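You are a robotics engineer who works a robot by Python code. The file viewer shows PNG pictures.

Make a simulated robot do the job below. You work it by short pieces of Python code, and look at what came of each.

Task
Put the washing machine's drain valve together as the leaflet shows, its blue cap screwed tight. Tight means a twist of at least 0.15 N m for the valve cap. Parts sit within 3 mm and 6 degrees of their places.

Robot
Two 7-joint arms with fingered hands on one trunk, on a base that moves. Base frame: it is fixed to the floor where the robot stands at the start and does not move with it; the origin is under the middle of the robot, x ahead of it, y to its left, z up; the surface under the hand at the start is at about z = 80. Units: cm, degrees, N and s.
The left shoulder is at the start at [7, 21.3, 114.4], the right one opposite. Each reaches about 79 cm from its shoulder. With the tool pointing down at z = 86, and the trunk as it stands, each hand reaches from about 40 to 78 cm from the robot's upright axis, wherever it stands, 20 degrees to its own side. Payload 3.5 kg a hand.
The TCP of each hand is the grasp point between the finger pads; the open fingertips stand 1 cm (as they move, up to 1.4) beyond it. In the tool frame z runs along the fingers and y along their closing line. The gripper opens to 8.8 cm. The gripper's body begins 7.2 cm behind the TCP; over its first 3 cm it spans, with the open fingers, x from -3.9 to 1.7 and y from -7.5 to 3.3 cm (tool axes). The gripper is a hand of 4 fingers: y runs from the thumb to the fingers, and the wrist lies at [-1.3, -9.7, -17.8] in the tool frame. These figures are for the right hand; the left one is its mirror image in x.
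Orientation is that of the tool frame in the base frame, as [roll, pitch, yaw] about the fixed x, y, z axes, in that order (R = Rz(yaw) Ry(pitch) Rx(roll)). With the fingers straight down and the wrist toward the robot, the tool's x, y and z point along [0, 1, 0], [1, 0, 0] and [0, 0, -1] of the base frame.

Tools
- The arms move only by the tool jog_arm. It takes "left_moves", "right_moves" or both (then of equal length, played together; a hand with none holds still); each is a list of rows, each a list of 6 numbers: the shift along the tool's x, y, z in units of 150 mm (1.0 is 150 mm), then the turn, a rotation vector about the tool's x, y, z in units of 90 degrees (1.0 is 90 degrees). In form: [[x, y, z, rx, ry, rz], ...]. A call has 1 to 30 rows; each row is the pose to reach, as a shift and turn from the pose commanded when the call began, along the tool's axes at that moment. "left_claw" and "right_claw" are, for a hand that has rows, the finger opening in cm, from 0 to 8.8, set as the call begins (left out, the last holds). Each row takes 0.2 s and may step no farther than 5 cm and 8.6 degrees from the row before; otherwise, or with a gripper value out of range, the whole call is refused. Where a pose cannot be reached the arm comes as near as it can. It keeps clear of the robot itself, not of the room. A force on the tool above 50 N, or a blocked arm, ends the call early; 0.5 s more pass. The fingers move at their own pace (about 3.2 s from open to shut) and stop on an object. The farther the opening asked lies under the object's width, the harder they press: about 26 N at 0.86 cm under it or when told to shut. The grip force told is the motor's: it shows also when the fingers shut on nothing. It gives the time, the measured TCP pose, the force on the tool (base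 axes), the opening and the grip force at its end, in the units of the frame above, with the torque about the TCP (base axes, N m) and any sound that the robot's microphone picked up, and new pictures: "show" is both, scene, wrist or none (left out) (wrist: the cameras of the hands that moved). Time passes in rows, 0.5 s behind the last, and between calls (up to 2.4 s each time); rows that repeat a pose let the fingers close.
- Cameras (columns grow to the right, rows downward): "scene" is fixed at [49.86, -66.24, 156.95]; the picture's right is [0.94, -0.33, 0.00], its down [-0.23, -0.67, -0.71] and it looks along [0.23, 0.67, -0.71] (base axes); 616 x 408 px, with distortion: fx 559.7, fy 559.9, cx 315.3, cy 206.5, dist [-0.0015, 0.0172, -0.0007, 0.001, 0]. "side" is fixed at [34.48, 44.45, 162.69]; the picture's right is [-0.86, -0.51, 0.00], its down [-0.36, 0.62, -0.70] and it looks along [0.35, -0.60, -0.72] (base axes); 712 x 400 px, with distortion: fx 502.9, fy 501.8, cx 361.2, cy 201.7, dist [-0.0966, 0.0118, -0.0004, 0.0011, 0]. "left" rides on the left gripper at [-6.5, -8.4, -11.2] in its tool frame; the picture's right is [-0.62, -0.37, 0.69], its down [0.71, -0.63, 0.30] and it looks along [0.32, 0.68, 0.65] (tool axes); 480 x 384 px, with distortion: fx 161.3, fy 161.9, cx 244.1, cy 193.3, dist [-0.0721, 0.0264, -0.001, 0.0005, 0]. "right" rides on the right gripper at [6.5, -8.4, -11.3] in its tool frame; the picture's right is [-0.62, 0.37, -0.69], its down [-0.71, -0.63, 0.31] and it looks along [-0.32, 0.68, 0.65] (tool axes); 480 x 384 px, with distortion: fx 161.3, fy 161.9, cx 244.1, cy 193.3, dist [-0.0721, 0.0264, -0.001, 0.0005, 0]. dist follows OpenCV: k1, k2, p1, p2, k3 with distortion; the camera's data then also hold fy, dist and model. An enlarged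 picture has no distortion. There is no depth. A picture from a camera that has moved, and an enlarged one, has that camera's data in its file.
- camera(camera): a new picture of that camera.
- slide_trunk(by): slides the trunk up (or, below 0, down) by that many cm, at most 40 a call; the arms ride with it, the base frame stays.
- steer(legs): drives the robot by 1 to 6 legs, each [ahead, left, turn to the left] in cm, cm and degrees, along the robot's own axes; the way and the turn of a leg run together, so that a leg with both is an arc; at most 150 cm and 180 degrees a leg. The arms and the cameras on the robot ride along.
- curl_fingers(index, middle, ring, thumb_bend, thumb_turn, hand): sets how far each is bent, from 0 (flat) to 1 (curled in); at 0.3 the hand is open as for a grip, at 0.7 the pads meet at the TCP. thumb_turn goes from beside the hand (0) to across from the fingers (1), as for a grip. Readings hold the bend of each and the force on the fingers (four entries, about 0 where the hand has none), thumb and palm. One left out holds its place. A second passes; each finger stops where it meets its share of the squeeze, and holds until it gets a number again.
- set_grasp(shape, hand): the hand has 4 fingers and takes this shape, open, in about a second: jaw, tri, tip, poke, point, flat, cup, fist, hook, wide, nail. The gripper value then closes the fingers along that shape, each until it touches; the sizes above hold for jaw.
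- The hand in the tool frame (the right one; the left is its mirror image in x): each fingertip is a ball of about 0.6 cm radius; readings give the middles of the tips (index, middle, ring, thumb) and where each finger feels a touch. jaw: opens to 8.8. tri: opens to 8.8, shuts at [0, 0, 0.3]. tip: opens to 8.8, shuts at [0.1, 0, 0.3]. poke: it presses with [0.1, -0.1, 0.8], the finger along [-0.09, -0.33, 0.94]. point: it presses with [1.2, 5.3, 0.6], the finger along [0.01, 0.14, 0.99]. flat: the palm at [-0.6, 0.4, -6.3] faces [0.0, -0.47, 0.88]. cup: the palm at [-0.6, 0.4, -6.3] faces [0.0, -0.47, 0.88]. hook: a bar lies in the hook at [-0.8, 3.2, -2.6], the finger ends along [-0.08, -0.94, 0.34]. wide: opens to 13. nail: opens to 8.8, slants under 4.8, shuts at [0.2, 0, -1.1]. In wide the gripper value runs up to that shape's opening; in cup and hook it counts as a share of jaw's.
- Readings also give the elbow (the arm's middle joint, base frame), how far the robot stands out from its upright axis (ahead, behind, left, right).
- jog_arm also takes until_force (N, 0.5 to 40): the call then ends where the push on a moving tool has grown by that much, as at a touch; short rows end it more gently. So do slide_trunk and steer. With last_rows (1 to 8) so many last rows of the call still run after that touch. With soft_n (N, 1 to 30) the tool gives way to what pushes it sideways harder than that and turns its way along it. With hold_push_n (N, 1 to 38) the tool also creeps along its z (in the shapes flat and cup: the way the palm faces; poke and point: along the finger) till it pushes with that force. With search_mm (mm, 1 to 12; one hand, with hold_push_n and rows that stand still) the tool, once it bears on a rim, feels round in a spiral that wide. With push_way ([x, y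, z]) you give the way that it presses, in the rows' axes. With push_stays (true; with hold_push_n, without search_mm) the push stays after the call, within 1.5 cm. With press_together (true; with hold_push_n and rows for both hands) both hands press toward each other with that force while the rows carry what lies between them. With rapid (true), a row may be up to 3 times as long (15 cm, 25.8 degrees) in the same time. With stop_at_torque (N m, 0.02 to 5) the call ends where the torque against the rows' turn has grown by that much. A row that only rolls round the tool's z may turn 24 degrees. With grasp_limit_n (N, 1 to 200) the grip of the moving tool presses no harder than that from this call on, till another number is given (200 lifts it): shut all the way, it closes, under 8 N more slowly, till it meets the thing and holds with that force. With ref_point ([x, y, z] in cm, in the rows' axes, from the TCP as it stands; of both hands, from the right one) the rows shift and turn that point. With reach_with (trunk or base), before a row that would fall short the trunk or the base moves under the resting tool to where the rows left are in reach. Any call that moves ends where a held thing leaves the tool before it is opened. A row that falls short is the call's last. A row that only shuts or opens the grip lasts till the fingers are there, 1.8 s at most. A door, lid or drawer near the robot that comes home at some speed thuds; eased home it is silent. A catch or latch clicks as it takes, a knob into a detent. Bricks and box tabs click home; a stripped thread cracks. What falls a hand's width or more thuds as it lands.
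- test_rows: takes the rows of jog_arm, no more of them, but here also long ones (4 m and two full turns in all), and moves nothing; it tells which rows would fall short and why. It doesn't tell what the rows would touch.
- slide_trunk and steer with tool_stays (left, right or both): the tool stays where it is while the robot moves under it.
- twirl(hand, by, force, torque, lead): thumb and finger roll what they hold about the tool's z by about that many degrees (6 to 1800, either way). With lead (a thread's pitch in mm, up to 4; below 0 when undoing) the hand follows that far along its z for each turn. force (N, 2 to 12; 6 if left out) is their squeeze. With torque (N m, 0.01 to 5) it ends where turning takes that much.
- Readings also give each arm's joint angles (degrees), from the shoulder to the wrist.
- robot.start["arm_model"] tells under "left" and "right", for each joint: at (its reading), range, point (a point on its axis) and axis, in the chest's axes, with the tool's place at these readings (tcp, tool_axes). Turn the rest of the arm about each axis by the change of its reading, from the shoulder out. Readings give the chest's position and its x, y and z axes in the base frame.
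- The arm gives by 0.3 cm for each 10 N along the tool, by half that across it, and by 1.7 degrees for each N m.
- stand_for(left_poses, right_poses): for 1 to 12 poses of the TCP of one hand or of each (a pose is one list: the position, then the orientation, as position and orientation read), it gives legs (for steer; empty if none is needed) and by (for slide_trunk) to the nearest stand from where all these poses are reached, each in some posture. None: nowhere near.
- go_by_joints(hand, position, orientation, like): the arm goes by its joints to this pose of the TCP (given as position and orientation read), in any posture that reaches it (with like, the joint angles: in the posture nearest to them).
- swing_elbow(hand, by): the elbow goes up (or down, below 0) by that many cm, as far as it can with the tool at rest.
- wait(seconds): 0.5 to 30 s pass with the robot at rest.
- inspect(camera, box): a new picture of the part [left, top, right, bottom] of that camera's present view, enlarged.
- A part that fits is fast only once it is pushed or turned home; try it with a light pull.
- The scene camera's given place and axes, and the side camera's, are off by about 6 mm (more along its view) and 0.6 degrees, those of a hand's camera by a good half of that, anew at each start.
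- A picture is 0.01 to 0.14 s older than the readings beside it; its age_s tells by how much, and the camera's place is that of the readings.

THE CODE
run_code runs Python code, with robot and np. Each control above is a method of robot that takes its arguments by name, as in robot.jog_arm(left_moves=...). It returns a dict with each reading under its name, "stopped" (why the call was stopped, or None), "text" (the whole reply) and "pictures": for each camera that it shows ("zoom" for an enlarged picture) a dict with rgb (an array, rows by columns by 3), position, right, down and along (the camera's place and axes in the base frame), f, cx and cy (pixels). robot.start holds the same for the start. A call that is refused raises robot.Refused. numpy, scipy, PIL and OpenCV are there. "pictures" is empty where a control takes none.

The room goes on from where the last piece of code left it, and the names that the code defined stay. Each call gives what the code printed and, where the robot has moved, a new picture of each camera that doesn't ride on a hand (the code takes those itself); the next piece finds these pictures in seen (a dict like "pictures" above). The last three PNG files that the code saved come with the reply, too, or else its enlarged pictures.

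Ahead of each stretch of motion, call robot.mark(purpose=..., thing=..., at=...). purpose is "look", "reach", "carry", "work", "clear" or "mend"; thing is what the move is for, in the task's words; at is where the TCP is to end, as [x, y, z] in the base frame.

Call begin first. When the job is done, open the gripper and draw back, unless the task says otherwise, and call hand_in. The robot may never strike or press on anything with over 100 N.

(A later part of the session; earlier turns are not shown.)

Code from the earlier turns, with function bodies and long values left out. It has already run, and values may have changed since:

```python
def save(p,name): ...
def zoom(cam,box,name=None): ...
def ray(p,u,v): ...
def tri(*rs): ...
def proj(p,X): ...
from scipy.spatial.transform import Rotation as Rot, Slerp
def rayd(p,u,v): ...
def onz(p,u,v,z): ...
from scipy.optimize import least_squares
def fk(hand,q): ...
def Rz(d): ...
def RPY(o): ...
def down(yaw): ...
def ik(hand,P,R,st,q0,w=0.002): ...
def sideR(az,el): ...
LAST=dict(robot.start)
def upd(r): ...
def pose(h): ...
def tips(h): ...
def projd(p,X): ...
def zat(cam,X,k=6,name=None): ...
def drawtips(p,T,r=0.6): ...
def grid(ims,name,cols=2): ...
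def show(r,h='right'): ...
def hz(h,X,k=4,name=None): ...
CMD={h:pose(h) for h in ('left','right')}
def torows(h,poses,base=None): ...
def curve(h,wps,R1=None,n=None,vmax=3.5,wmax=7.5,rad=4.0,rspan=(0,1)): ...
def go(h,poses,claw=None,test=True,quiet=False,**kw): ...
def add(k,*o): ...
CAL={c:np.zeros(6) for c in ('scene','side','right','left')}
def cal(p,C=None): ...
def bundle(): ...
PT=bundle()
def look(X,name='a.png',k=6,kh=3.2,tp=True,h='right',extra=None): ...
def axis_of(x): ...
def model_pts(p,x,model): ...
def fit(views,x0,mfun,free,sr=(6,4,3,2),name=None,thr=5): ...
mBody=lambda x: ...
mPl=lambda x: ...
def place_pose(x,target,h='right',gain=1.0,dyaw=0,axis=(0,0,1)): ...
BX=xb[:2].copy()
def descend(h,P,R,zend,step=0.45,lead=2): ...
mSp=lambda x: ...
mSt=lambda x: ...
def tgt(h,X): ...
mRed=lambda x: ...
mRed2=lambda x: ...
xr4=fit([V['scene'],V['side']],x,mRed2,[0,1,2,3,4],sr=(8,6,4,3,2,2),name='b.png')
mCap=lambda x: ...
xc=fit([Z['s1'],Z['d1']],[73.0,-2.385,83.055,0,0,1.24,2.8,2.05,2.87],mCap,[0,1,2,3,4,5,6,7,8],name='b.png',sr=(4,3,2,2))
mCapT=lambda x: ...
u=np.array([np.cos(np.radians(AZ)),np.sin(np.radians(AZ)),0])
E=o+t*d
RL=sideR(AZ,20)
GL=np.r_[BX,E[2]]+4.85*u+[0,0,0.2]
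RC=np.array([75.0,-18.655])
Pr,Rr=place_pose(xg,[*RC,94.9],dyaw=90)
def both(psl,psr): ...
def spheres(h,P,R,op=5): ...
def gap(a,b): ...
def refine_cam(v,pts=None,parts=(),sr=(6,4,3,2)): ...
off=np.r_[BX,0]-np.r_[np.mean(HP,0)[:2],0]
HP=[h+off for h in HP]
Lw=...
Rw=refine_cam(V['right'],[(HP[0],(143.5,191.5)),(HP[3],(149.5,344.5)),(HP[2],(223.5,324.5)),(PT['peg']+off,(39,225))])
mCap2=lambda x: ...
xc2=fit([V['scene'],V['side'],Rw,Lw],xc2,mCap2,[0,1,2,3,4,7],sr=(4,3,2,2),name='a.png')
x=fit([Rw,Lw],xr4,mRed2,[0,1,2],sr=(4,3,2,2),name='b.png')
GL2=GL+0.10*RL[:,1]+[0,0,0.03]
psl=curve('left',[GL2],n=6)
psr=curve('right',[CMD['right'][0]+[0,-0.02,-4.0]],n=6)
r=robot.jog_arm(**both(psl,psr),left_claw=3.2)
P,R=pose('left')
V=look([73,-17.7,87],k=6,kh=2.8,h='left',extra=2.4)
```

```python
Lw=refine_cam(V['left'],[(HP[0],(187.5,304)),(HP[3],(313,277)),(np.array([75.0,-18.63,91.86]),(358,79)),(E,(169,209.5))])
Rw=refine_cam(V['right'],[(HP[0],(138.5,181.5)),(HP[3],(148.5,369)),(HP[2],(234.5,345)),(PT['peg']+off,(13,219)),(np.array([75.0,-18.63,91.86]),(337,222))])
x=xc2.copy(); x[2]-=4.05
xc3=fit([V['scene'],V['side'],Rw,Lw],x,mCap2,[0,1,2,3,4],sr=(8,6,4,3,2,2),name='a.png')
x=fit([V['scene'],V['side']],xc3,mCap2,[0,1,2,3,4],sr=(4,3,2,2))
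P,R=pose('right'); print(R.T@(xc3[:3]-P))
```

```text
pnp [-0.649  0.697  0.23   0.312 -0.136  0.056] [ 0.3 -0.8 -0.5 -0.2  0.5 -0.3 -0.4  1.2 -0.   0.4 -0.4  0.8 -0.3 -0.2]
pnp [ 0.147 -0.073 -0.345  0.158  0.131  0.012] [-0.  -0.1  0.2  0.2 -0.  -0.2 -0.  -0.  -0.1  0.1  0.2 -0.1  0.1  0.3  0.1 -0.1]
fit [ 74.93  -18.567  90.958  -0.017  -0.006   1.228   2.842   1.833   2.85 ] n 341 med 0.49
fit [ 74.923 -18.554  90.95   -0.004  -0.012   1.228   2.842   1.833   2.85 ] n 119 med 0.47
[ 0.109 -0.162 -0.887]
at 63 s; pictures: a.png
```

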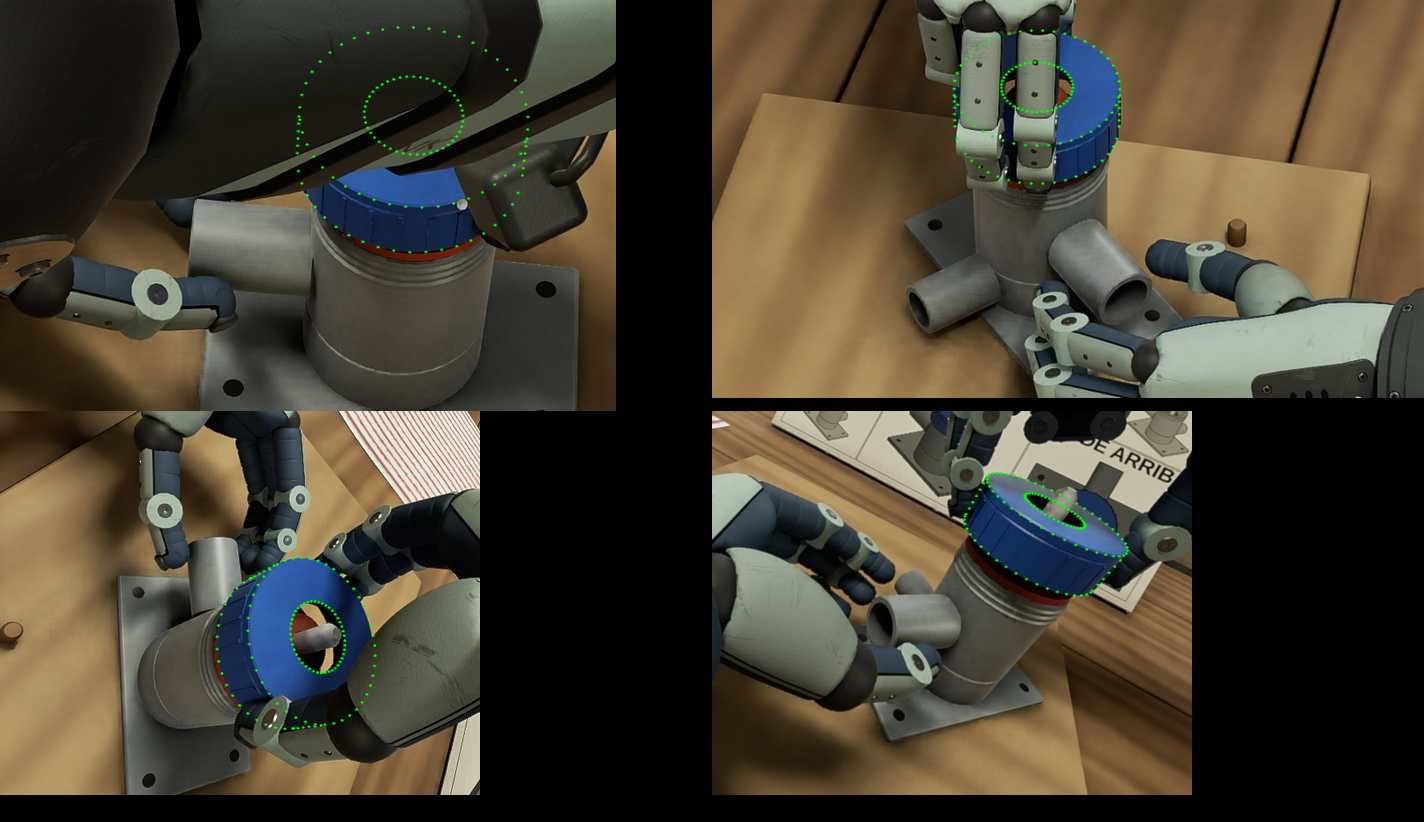

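```python
robot.mark(purpose='carry',thing='blue cap onto the valve body',at=[75.1,-18.5,88.4])
x=xc3.copy(); x[3:5]=[-0.008,-0.005]
P,R=place_pose(x,[74.99,-18.66,90.75])
ps=descend('right',P,R,P[2]-2.2,step=0.22,lead=2)
r=go('right',ps,until_force=4)
def capfit(V,x0,name='b.png',free=[0,1,2,3,4],sr=(8,6,4,3,2,2)):
    return fit([V['scene'],V['side']],x0,mCap2,free,sr=sr,name=name)
V=look([74,-18.2,87],k=6,kh=2.8,h='left',extra=2.6,tp=False)
x=xc3.copy(); x[:2]=[74.99,-18.66]; x[2]=pose('right')[0][2]+0.82
xc4=capfit(V,x)
```

```text
test: every row is in reach
right fingertips at the last pose, as now bent (base frame): [[73.4, -16.1, 87.5], [74.8, -15.6, 87.5], [77.3, -18.0, 93.3], [76.3, -21.6, 87.6]]
stopped: stopped in row 11 (right hand): the force on the tool changed by as much as was asked; the commanded pose now lies on the row's line, as far along as the tool got | t 65.2
   right_position [75.05, -18.38, 88.97]
   right_orientation [-180.0, -0.4, -160.1]
   right_wrist_force [0.3, -0.9, 1.0]
   right_wrist_torque [0.01, 0.02, 0.03]
   right_gripper_width 4.83
   right_grasp_force 15.5
   right_bend [0.5, 0.5, 1.0, 0.47, 0.99]
   right_finger forces [6.6, 6.6, 0.0, 0.0, 13.6, 0.0]
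   right_fingertips [[0.81, 2.77, 0.23], [-0.74, 2.83, 0.24], [-2.09, -0.34, -5.46], [0.02, -3.52, 0.2]]
   right_touch [[0.69, 2.51, 0.33], [-0.63, 2.47, 0.32], None, [0.12, -3.17, 0.19]]
   right_joint angles [111.9, 23.6, 18.5, 65.3, -17.2, -57.7, -92.9]
  * right joints allow a turn about the tool's z of [190.0, -50.0]
  * stopped in row 11 (right hand) the force on the tool changed by as much as was asked; the commanded pose now lies on the row's line, as far along as the tool got
fit [ 75.001 -18.586  89.765   0.001  -0.018   1.228   2.842   1.833   2.85 ] n 123 med 0.49
at 65 s; pictures: scene, side, a.png, b.png
```

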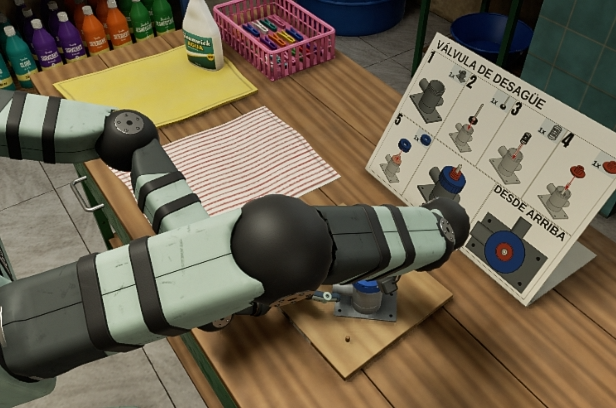

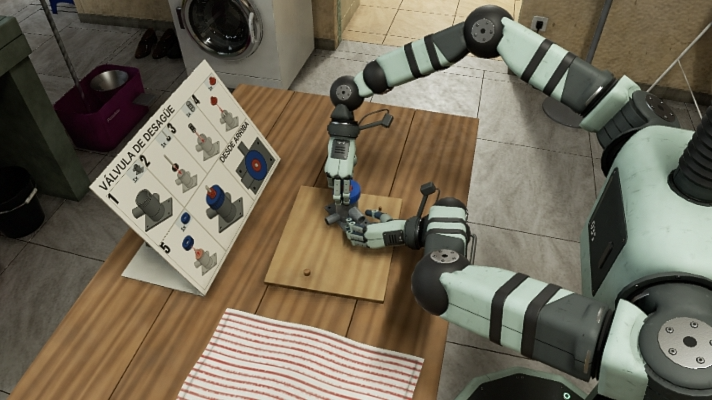

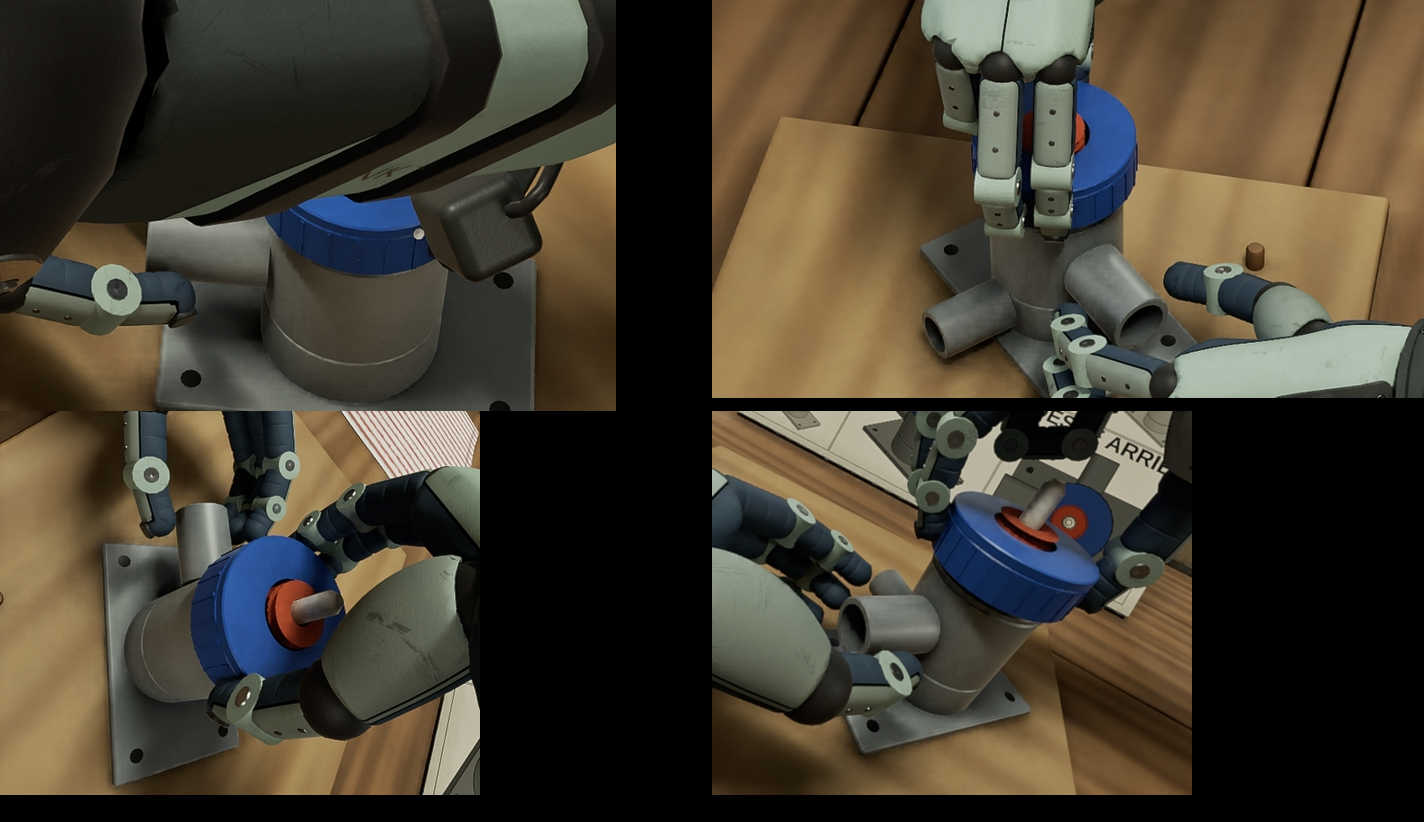

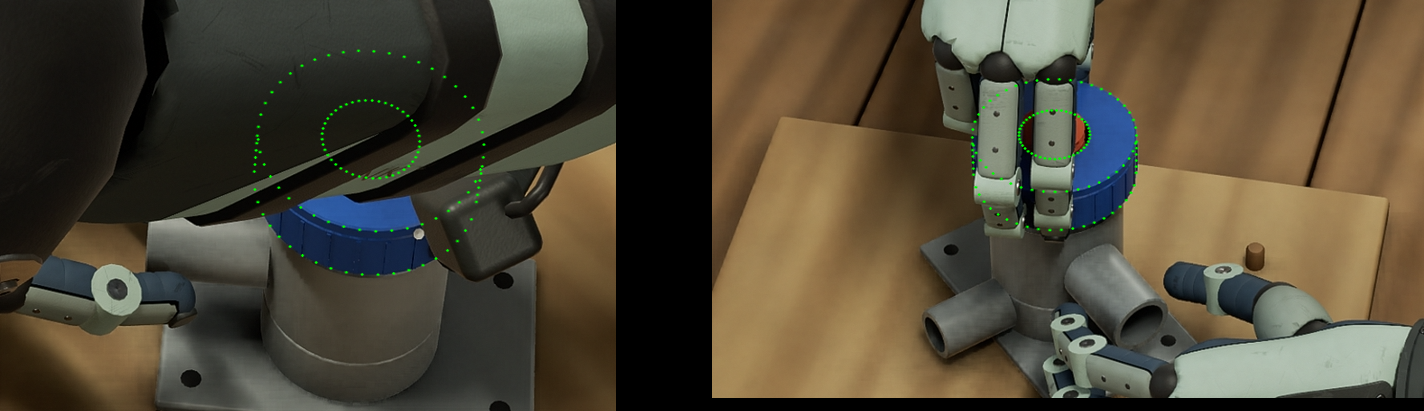

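```python
robot.mark(purpose='work',thing='hold the valve body by its pipe',at=[float(v) for v in GL2])
r=go('left',[CMD['left']]*2,claw=0,test=False,grasp_limit_n=14)
print(LAST['right_position'],LAST['right_wrist_force'],r.get('right_mean force'),LAST['right_wrist_torque'])
Vp=V
V=look([74,-18.2,87],k=6,kh=2.8,h='left',extra=2.6,tp=False)
xc4=capfit(V,xc4)
def arc(h,C,degs,dz=0,shift=(0,0,0)):
    P0,R0=CMD[h]; C=np.r_[C[:2],P0[2]]; out=[]
    for i,a in enumerate(degs):
        Q=Rz(-a); out.append((C+Q@(P0-C)+np.array(shift)*min(1,(i+1)/2)+[0,0,dz*a/degs[-1] if degs[-1] else 0],Q@R0))
    return out
t=go('right',arc('right',xc4,np.arange(10,181,10),dz=-0.9),test='only')
```

```text
stopped: None | t 66.9
   left_position [70.66, -16.5, 85.42]
   left_orientation [179.4, 69.6, 153.4]
   left_wrist_force [-0.2, -1.6, 1.4]
   left_mean force [0.25, -0.04, 0.15]
   left_wrist_torque [0.03, -0.03, -0.02]
   left_gripper_width 1.59
   left_grasp_force 10.7
   left_bend [0.64, 0.63, 0.68, 0.62, 1.0]
   left_finger forces [5.1, 3.0, 0.0, 0.0, 8.9, 0.1]
   left_fingertips [[-0.53, 1.26, 0.27], [1.0, 1.35, 0.27], [2.31, 0.8, -0.01], [0.01, -1.49, 0.25]]
   left_touch [[-0.32, 0.94, 0.42], [0.67, 1.12, 0.18], None, [-0.02, -1.16, 0.23]]
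   left_joint angles [74.0, -16.5, 67.8, 73.0, 52.6, 83.6, 60.8]
  * left joints allow a turn about the tool's z of [40.0, -260.0]
[75.04, -18.37, 88.97] [0.3, 2.0, 1.3] [0.27, -0.02, 1.56] [0.01, 0.01, 0.0]
fit [ 74.984 -18.572  89.766   0.     -0.02    1.228   2.842   1.833   2.85 ] n 125 med 0.5
test: every row is in reach
right fingertips at the last pose, as now bent (base frame): [[76.7, -21.2, 87.7], [75.3, -21.7, 87.7], [72.9, -19.3, 93.5], [73.8, -15.5, 87.8]]
at 67 s; pictures: scene, side, a.png, b.png
```

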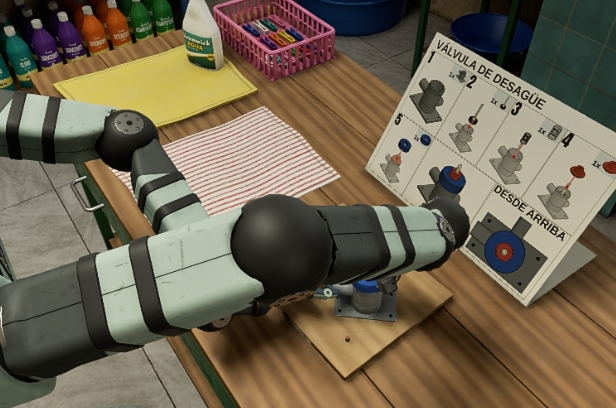

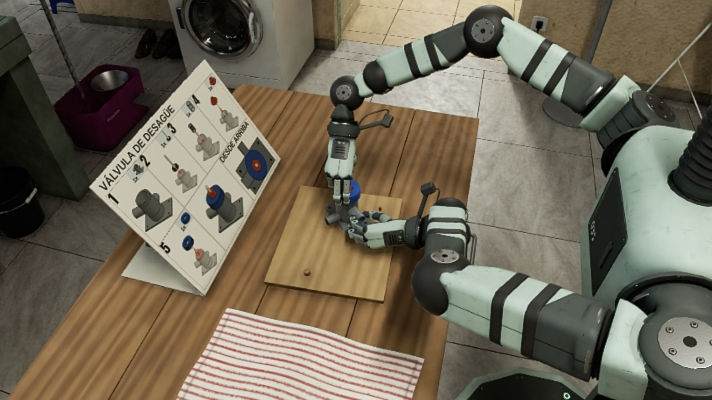

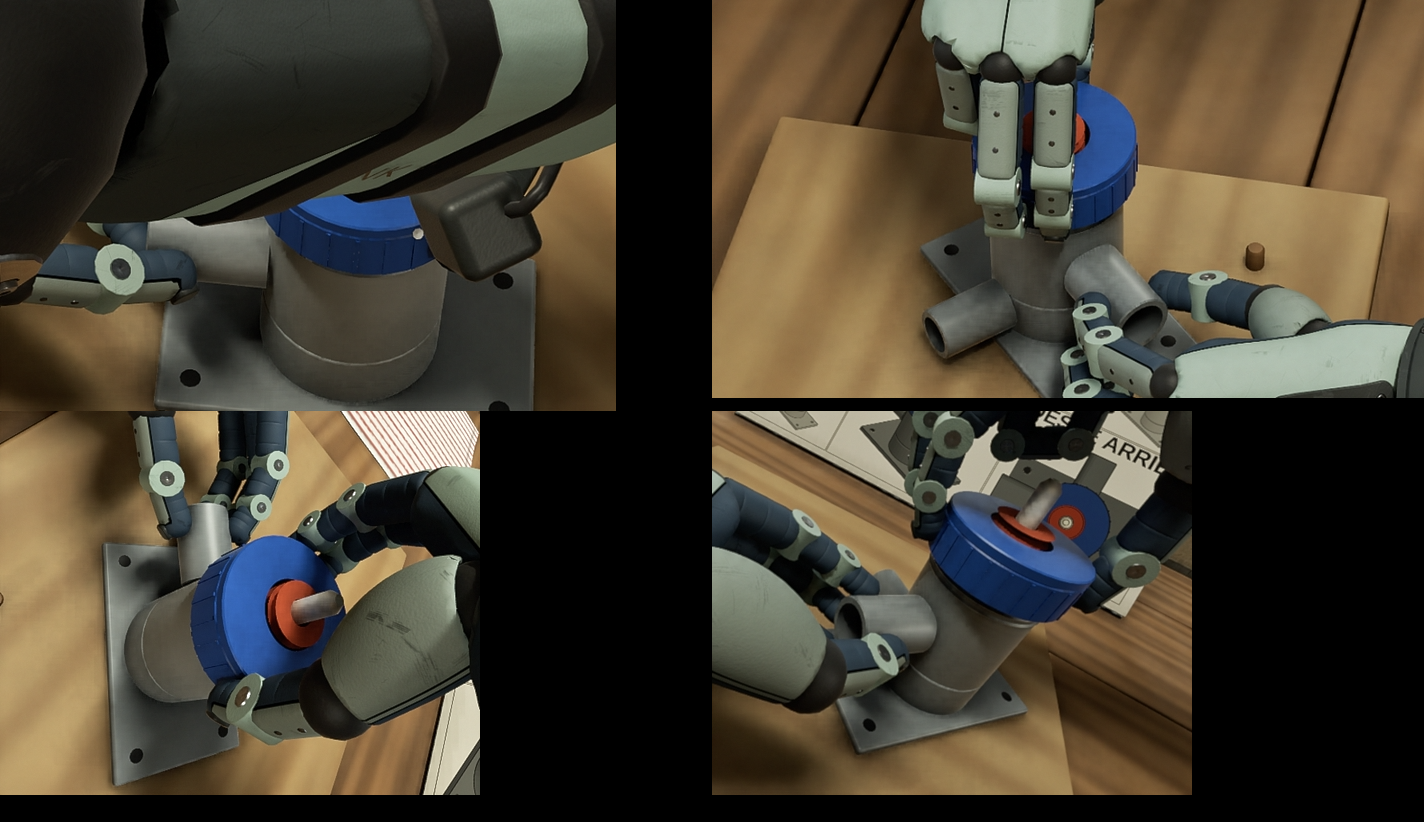

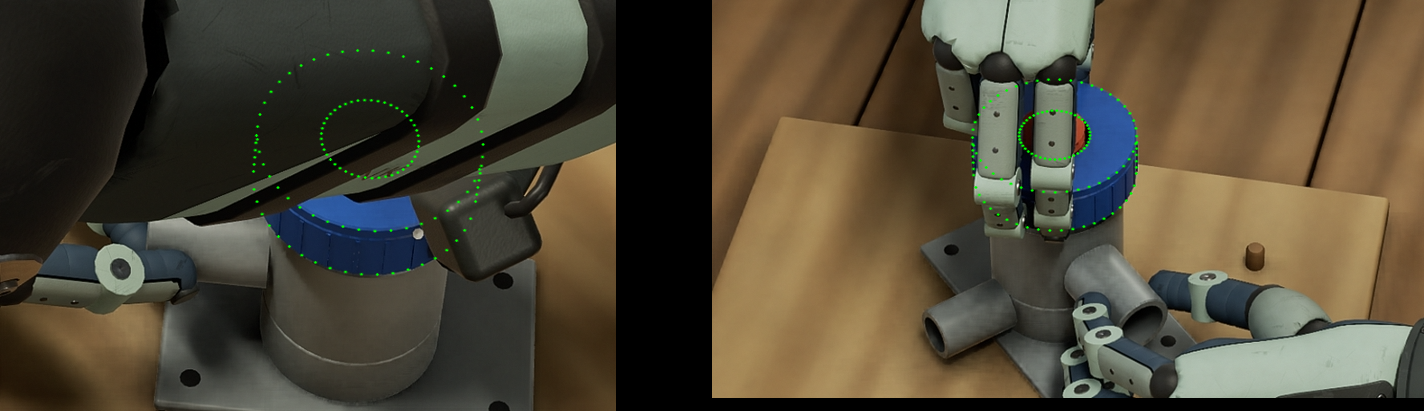

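```python
OFFT=np.array([0.02,-0.25,0])
def turn(degs,off=None,shift=(0,0,0),**kw):
    P,R=CMD['right']; C=P+R@(OFFT if off is None else off)
    r=go('right',arc('right',C,degs,shift=shift),test=False,**kw)
    print('   left:',LAST['left_wrist_force'],r.get('left_mean force'),LAST['left_wrist_torque'],LAST['left_finger forces']); return r
robot.mark(purpose='work',thing='screw the blue cap tight',at=[75.0,-18.6,88.3])
r=turn([0,3,9,18,28,38,48,58,68,78,86,90,90,90],shift=(-0.01,-0.06,0),hold_push_n=6,stop_at_torque=0.15)
V=look([74,-18.2,87],k=6,kh=2.8,h='left',extra=2.6,tp=False)
x=xc4.copy(); x[2]=pose('right')[0][2]+0.8
xc5=capfit(V,x)
```

```text
stopped: None | t 70.0
   right_position [75.39, -18.63, 88.77]
   right_orientation [-179.8, -0.8, 110.3]
   right_wrist_force [-1.1, -0.5, 6.4]
   right_mean force [-0.91, -1.06, 5.4]
   right_wrist_torque [0.03, -0.02, 0.0]
   right_gripper_width 4.85
   right_grasp_force 15.5
   right_bend [0.5, 0.51, 1.0, 0.46, 0.99]
   right_finger forces [6.7, 6.0, 0.0, 0.0, 14.6, 0.0]
   right_fingertips [[0.81, 2.77, 0.23], [-0.65, 2.66, 0.28], [-2.09, -0.34, -5.46], [0.02, -3.48, 0.34]]
   right_touch [[0.65, 2.28, 0.28], [-0.71, 2.41, 0.22], None, [0.03, -3.06, 0.18]]
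   right_joint angles [126.6, 23.9, 24.0, 103.4, 21.2, 11.3, -22.6]
  * right joints allow a turn about the tool's z of [100.0, -140.0]
   left: [2.0, 1.1, 0.6] [0.55, 0.31, 0.17] [0.01, 0.02, 0.02] [7.0, 5.2, 0.1, 0.0, 11.5, 0.0]
fit [ 75.005 -18.524  89.669  -0.002  -0.007   1.228   2.842   1.833   2.85 ] n 171 med 0.46
at 70 s; pictures: scene, side, a.png, b.png
```

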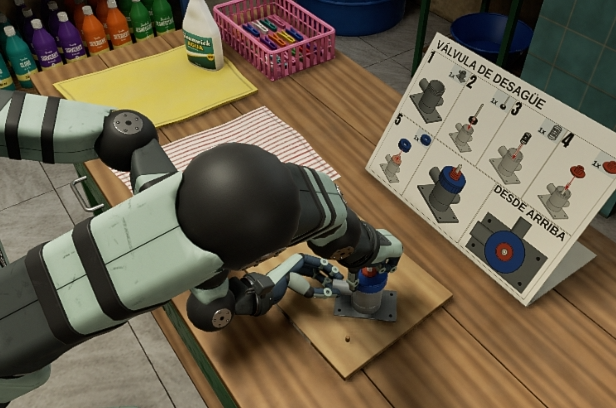

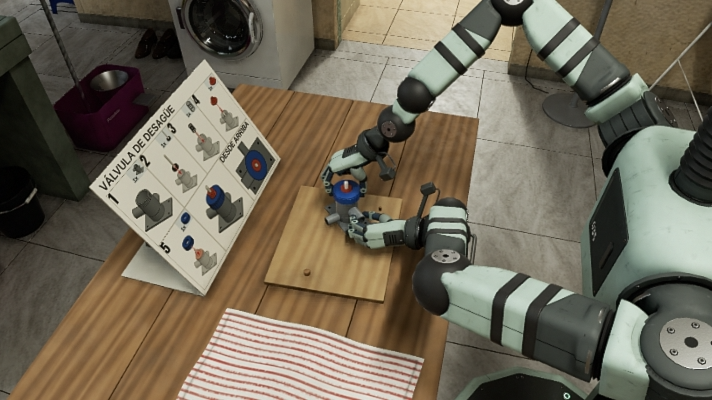

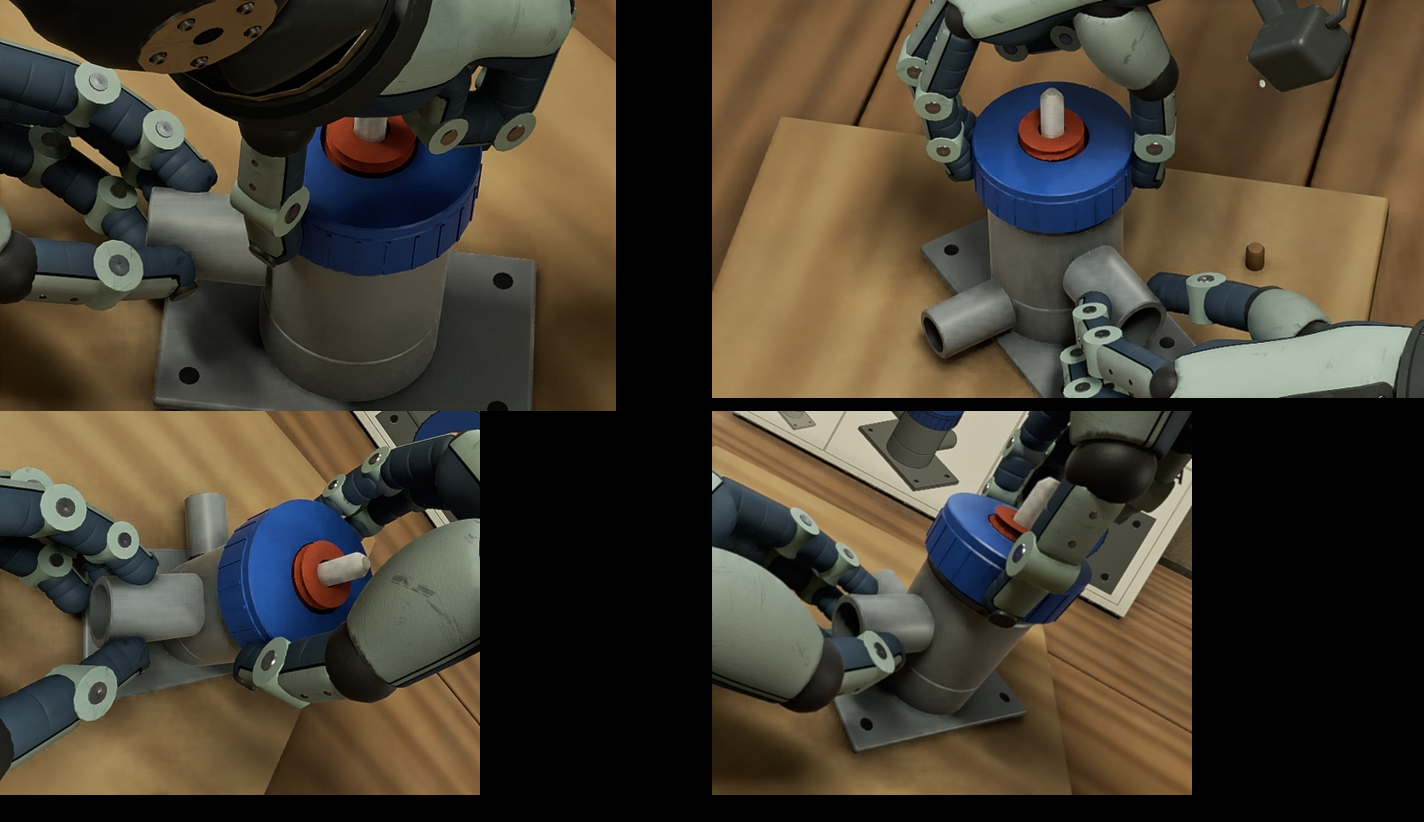

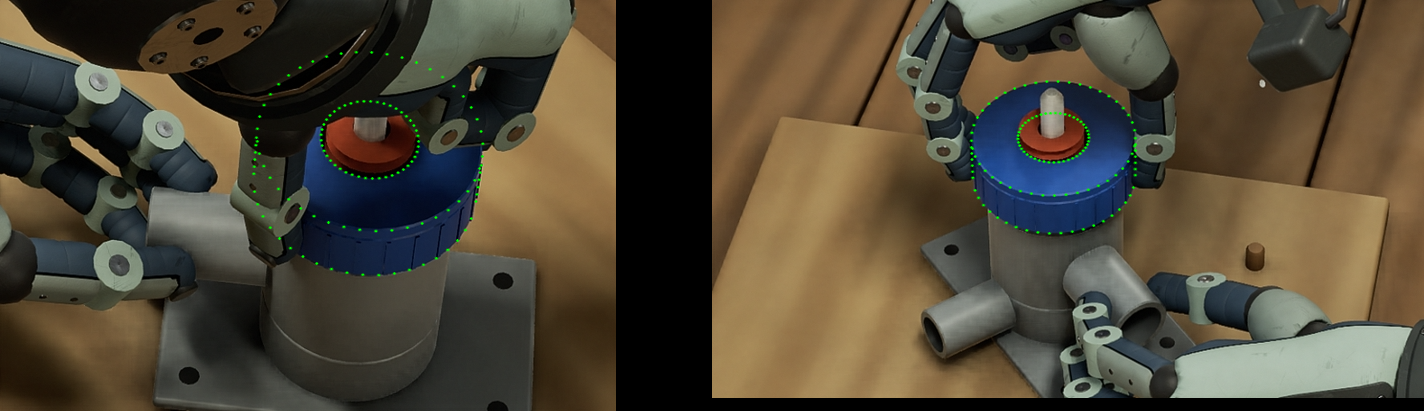

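```python
r=turn([4,13,24,36,48,60,71,81,88,90,90],shift=(-0.05,-0.05,0),hold_push_n=5,stop_at_torque=0.15)
def check(x0):
    global V
    V=look([74,-18.2,87],k=6,kh=2.8,h='left',extra=2.6,tp=False)
    x=capfit(V,x0); P,R=pose('right'); print('cap in tool',R.T@(x[:3]-P)); return x
xc6=check(xc5)
```

```text
stopped: None | t 72.5
   right_position [75.07, -18.98, 88.66]
   right_orientation [179.7, -0.7, 20.1]
   right_wrist_force [-2.5, -0.4, 5.1]
   right_wrist_torque [0.0, -0.01, 0.06]
   right_gripper_width 4.76
   right_grasp_force 15.3
   right_bend [0.5, 0.51, 1.0, 0.47, 1.0]
   right_finger forces [6.8, 6.6, 0.0, 0.0, 14.1, 0.0]
   right_fingertips [[0.81, 2.77, 0.23], [-0.65, 2.66, 0.28], [-2.09, -0.34, -5.46], [0.02, -3.55, 0.24]]
   right_touch [[0.68, 2.41, 0.26], [-0.61, 2.37, 0.28], None, [-0.01, -3.07, 0.23]]
   right_joint angles [109.5, -6.0, 32.9, 63.6, 78.9, -23.0, 52.8]
  * right joints allow a turn about the tool's z of [10.0, -240.0]
   left: [1.7, -1.1, -0.7] None [0.04, 0.01, -0.03] [6.5, 5.0, 0.0, 0.1, 11.6, 0.0]
fit [ 75.018 -18.554  89.61    0.006  -0.029   1.228   2.842   1.833   2.85 ] n 165 med 0.55
cap in tool [ 0.109 -0.413 -0.951]
at 73 s; pictures: scene, side, a.png, b.png
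```

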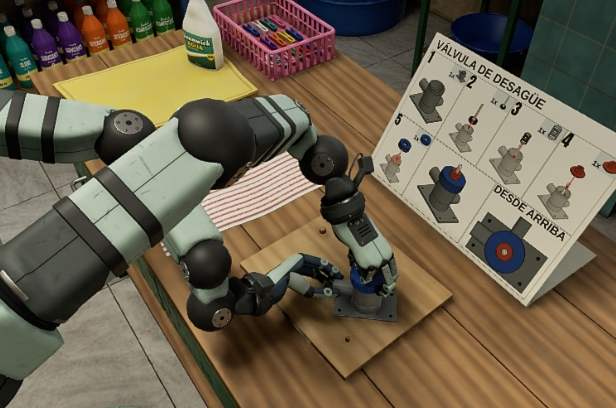

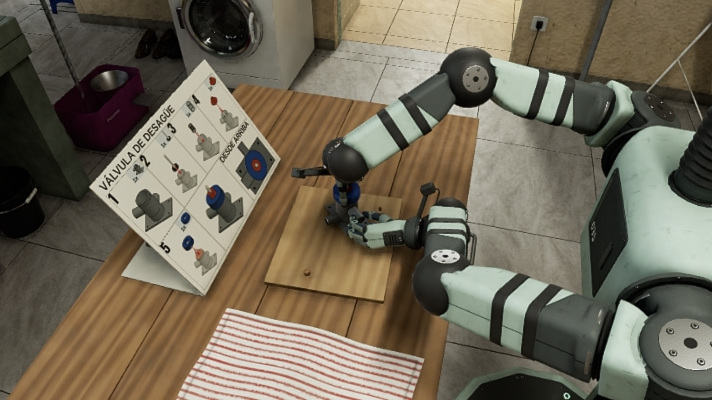

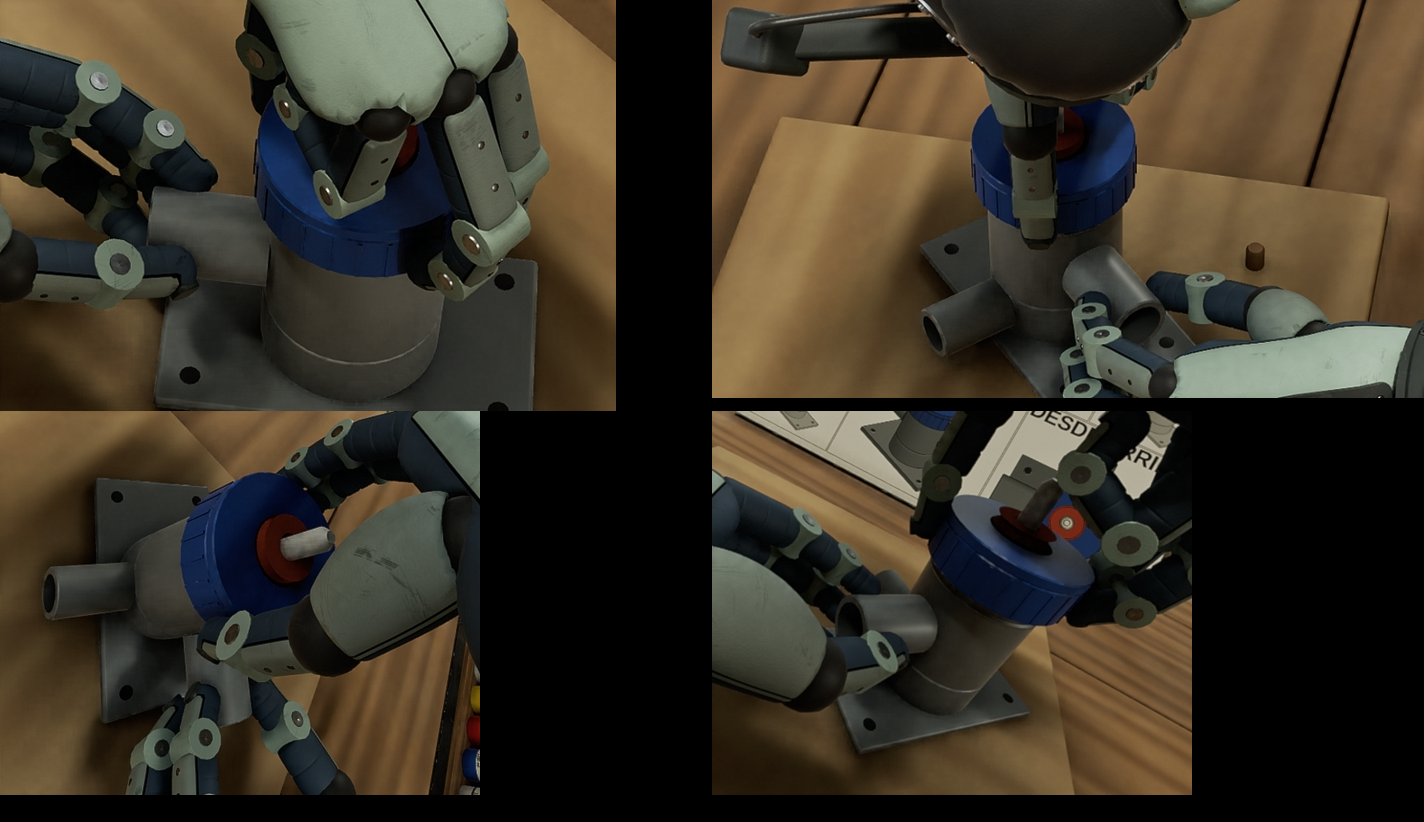

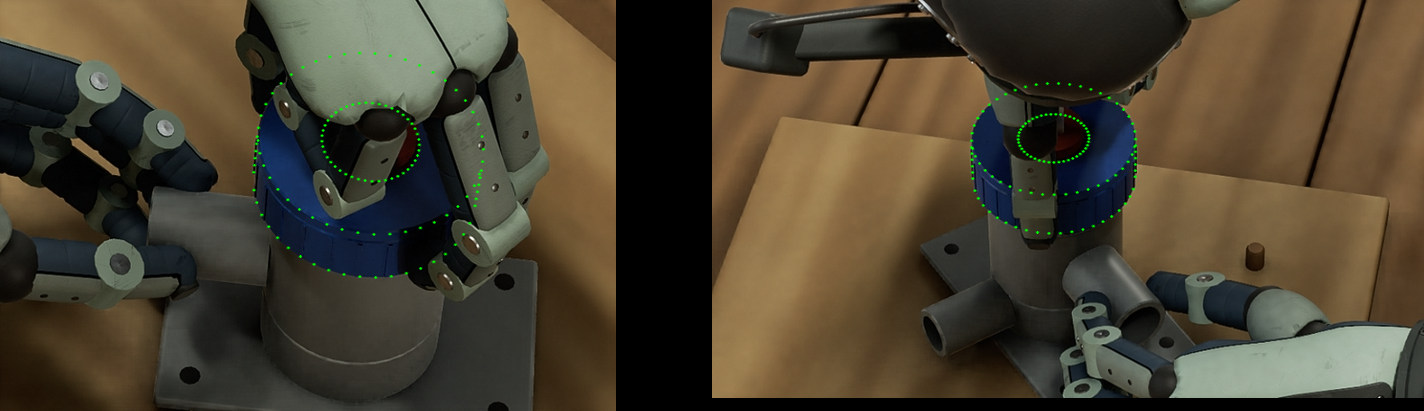

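```python
OFFT=np.array([0.02,-0.29,0]); CC=np.array([75.03,-18.70])
def ramp(total,vmax,acc):
    for n in range(2,31):
        v=np.array([min(vmax,acc*(i+0.6),acc*(n-i-0.4)) for i in range(n)])
        if v.sum()>=abs(total): return np.cumsum(v)*total/v.sum()
def regrip(captop,yaw=205,force=15):
    P0,R0=CMD['right']; y0=LAST['right_orientation'][2]%360; tot=yaw-y0
    C0=P0+R0@OFFT; C1=np.r_[CC,captop-0.72]
    ps=[(P0,R0)]
    for a in ramp(tot,21,9):
        R=Rz(a)@R0; ps.append((C0+(C1-C0)*min(1,2*a/tot)+[0,0,0.12*min(1,2*a/tot)]-R@OFFT,R))
    t=robot.test_rows(right_moves=torows('right',ps))
    assert t['text'].startswith('every row'),t['text']
    r=go('right',ps,claw=7.2,test=False,quiet=True)
    print('back:',r['stopped'],LAST['clock'],LAST['right_position'],LAST['right_orientation'],LAST['right_finger forces'])
    assert not r['stopped']
    r=go('right',[CMD['right']],claw=0,test=False,quiet=True,grasp_limit_n=force)
    print('grip:',r['stopped'],LAST['clock'],LAST['right_gripper_width'],LAST['right_finger forces'],LAST['right_fingertips'],r.get('right_mean force'))
regrip(89.61)
xc7=check(xc6)
```

```text
Traceback (most recent call last):
  File "code44", line 20, in <module>
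    regrip(89.61)
    ~~~~~~^^^^^^^
  File "code44", line 14, in regrip
    assert t['text'].startswith('every row'),t['text']
           ~~~~~~~~~~~~~~~~~~~~^^^^^^^^^^^^^
AssertionError: right hand would fall short: row 12 (row 12: joint 6 at its end (1 is at the shoulder); short by 0.2 cm and 92.0 degrees; another posture of the arm reaches the last pose; with reach_with the robot looks for a place from which the rows are in reach)
right fingertips at the last pose, as now bent (base frame): [[73.1, -16.3, 88.6], [74.5, -15.7, 88.6], [77.1, -17.8, 94.3], [76.5, -21.6, 88.6]]
at 73 s; pictures: scene, side
```

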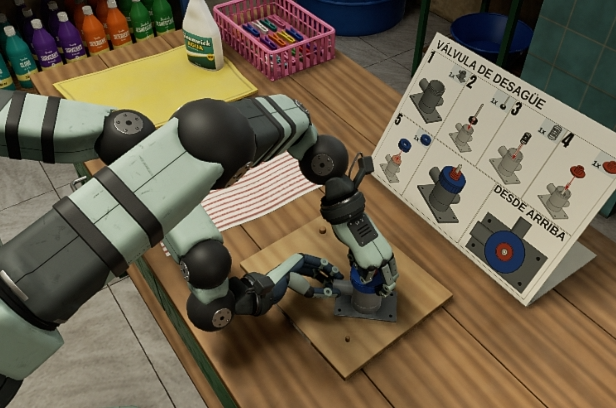

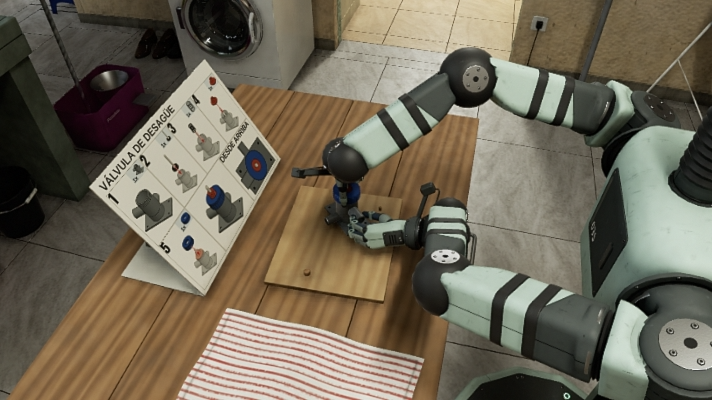

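```python
def torows(h,poses,base=None):
    P0,R0=base or CMD[h]; out=[]; prev=np.zeros(3)
    for P,R in poses:
        v=Rot.from_matrix(R0.T@R).as_rotvec(degrees=True); n=np.linalg.norm(v)
        if n>1:
            w=v*(n-360)/n
            if np.linalg.norm(w-prev)<np.linalg.norm(v-prev): v=w
        prev=v; out.append(list(map(float,np.r_[R0.T@(P-P0)/15,v/90])))
    return out
regrip(89.61)
xc7=check(xc6)
```

```text
back: None 77.2 [75.0, -18.56, 88.76] [179.5, -0.7, -155.0] [0.0, 0.1, 0.1, 0.0, 0.0, 0.0]
grip: None 79.1 4.87 [7.1, 6.8, 0.0, 0.0, 14.4, 0.0] [[0.75, 2.91, 0.34], [-0.83, 2.84, 0.27], [-2.13, -0.58, -5.07], [-0.03, -3.31, 0.2]] [0.16, -0.18, -0.03]
fit [ 75.013 -18.562  89.634  -0.022  -0.015   1.228   2.842   1.833   2.85 ] n 114 med 0.45
cap in tool [ 0.001  0.024 -0.904]
at 79 s; pictures: scene, side, a.png, b.png
```

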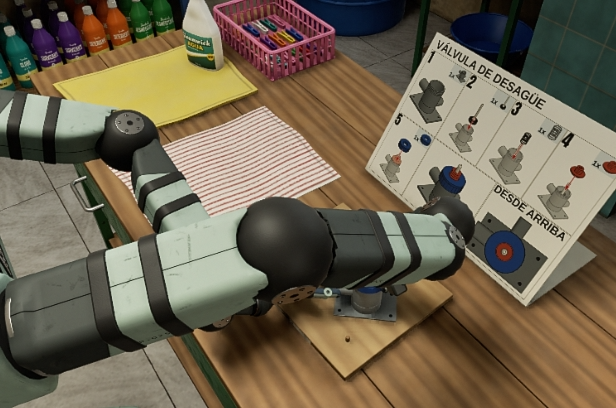

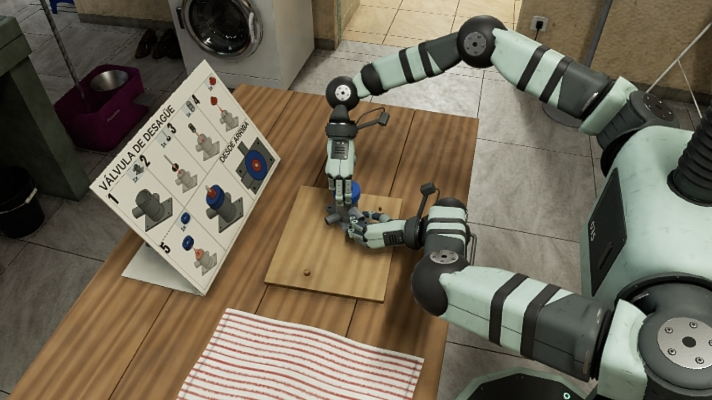

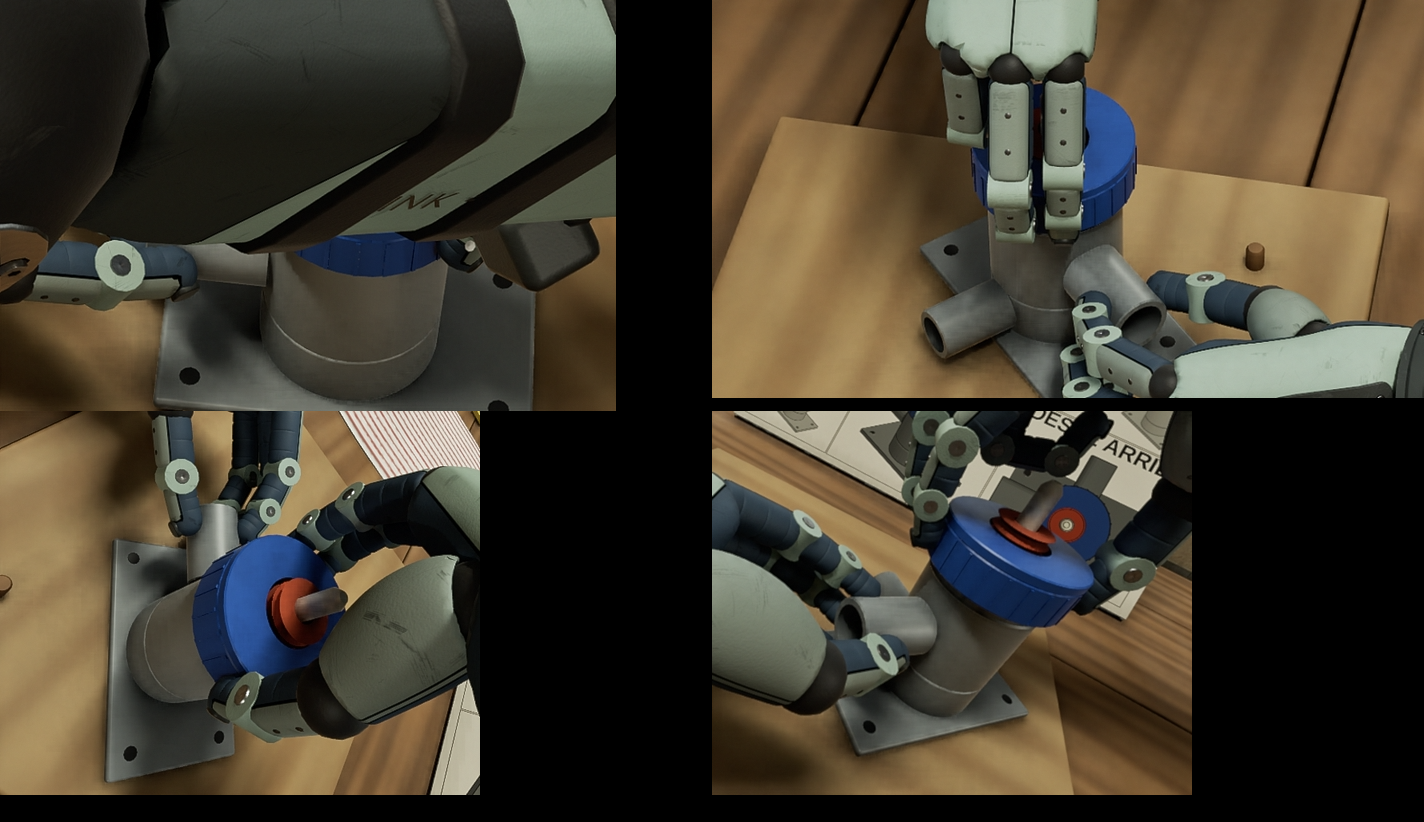

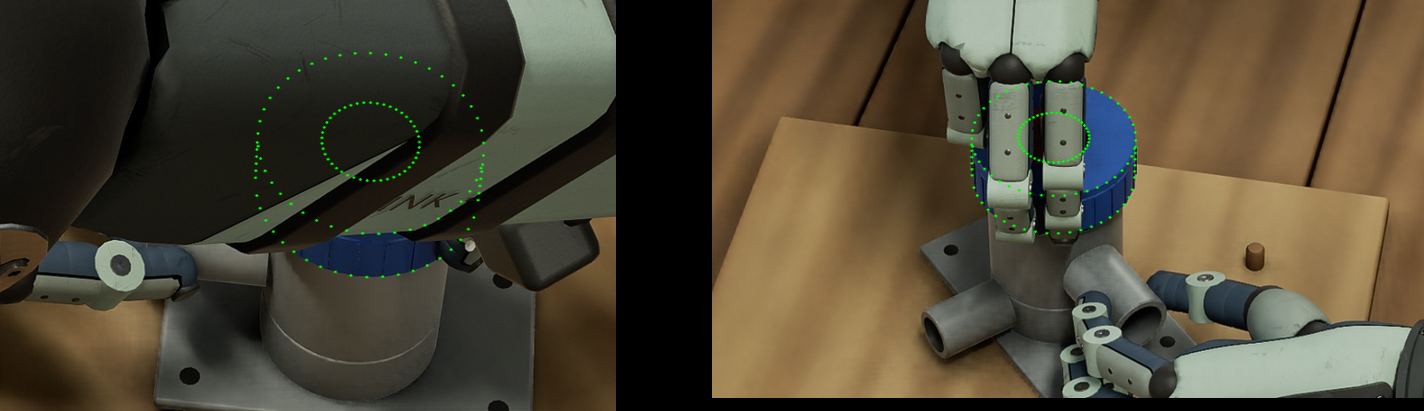

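```python
d=list(ramp(185,8.5,4)); print(len(d))
r=turn(d+[d[-1]]*2,off=np.array([0,-0.2,0]),hold_push_n=4,stop_at_torque=0.14)
xc8=check(xc6+np.r_[0,0,-0.1,np.zeros(6)])
```

```text
24
stopped: None | t 84.7
   right_position [75.13, -18.86, 88.55]
   right_orientation [179.6, -0.9, 20.0]
   right_wrist_force [-2.2, 0.9, 3.6]
   right_mean force [-0.81, 0.35, 4.43]
   right_wrist_torque [0.02, 0.02, 0.04]
   right_gripper_width 4.84
   right_grasp_force 15.1
   right_bend [0.49, 0.49, 1.0, 0.47, 1.0]
   right_finger forces [7.1, 7.4, 0.1, 0.1, 15.6, 0.0]
   right_fingertips [[0.74, 3.0, 0.32], [-0.83, 2.84, 0.27], [-2.08, -0.37, -5.4], [-0.22, -3.38, 0.25]]
   right_touch [[0.72, 2.47, 0.3], [-0.69, 2.52, 0.24], None, [-0.14, -2.97, 0.13]]
   right_joint angles [112.2, -9.7, 24.7, 66.9, 70.6, -29.5, 58.2]
  * right joints allow a turn about the tool's z of [70.0, -230.0]
   left: [1.9, -0.5, 0.0] [1.42, -0.63, -0.02] [0.03, 0.01, 0.04] [7.2, 6.1, 0.0, 0.0, 11.9, 0.1]
fit [ 75.051 -18.544  89.473  -0.002  -0.02    1.228   2.842   1.833   2.85 ] n 148 med 0.29
cap in tool [ 0.049 -0.317 -0.925]
at 85 s; pictures: scene, side, a.png, b.png
```

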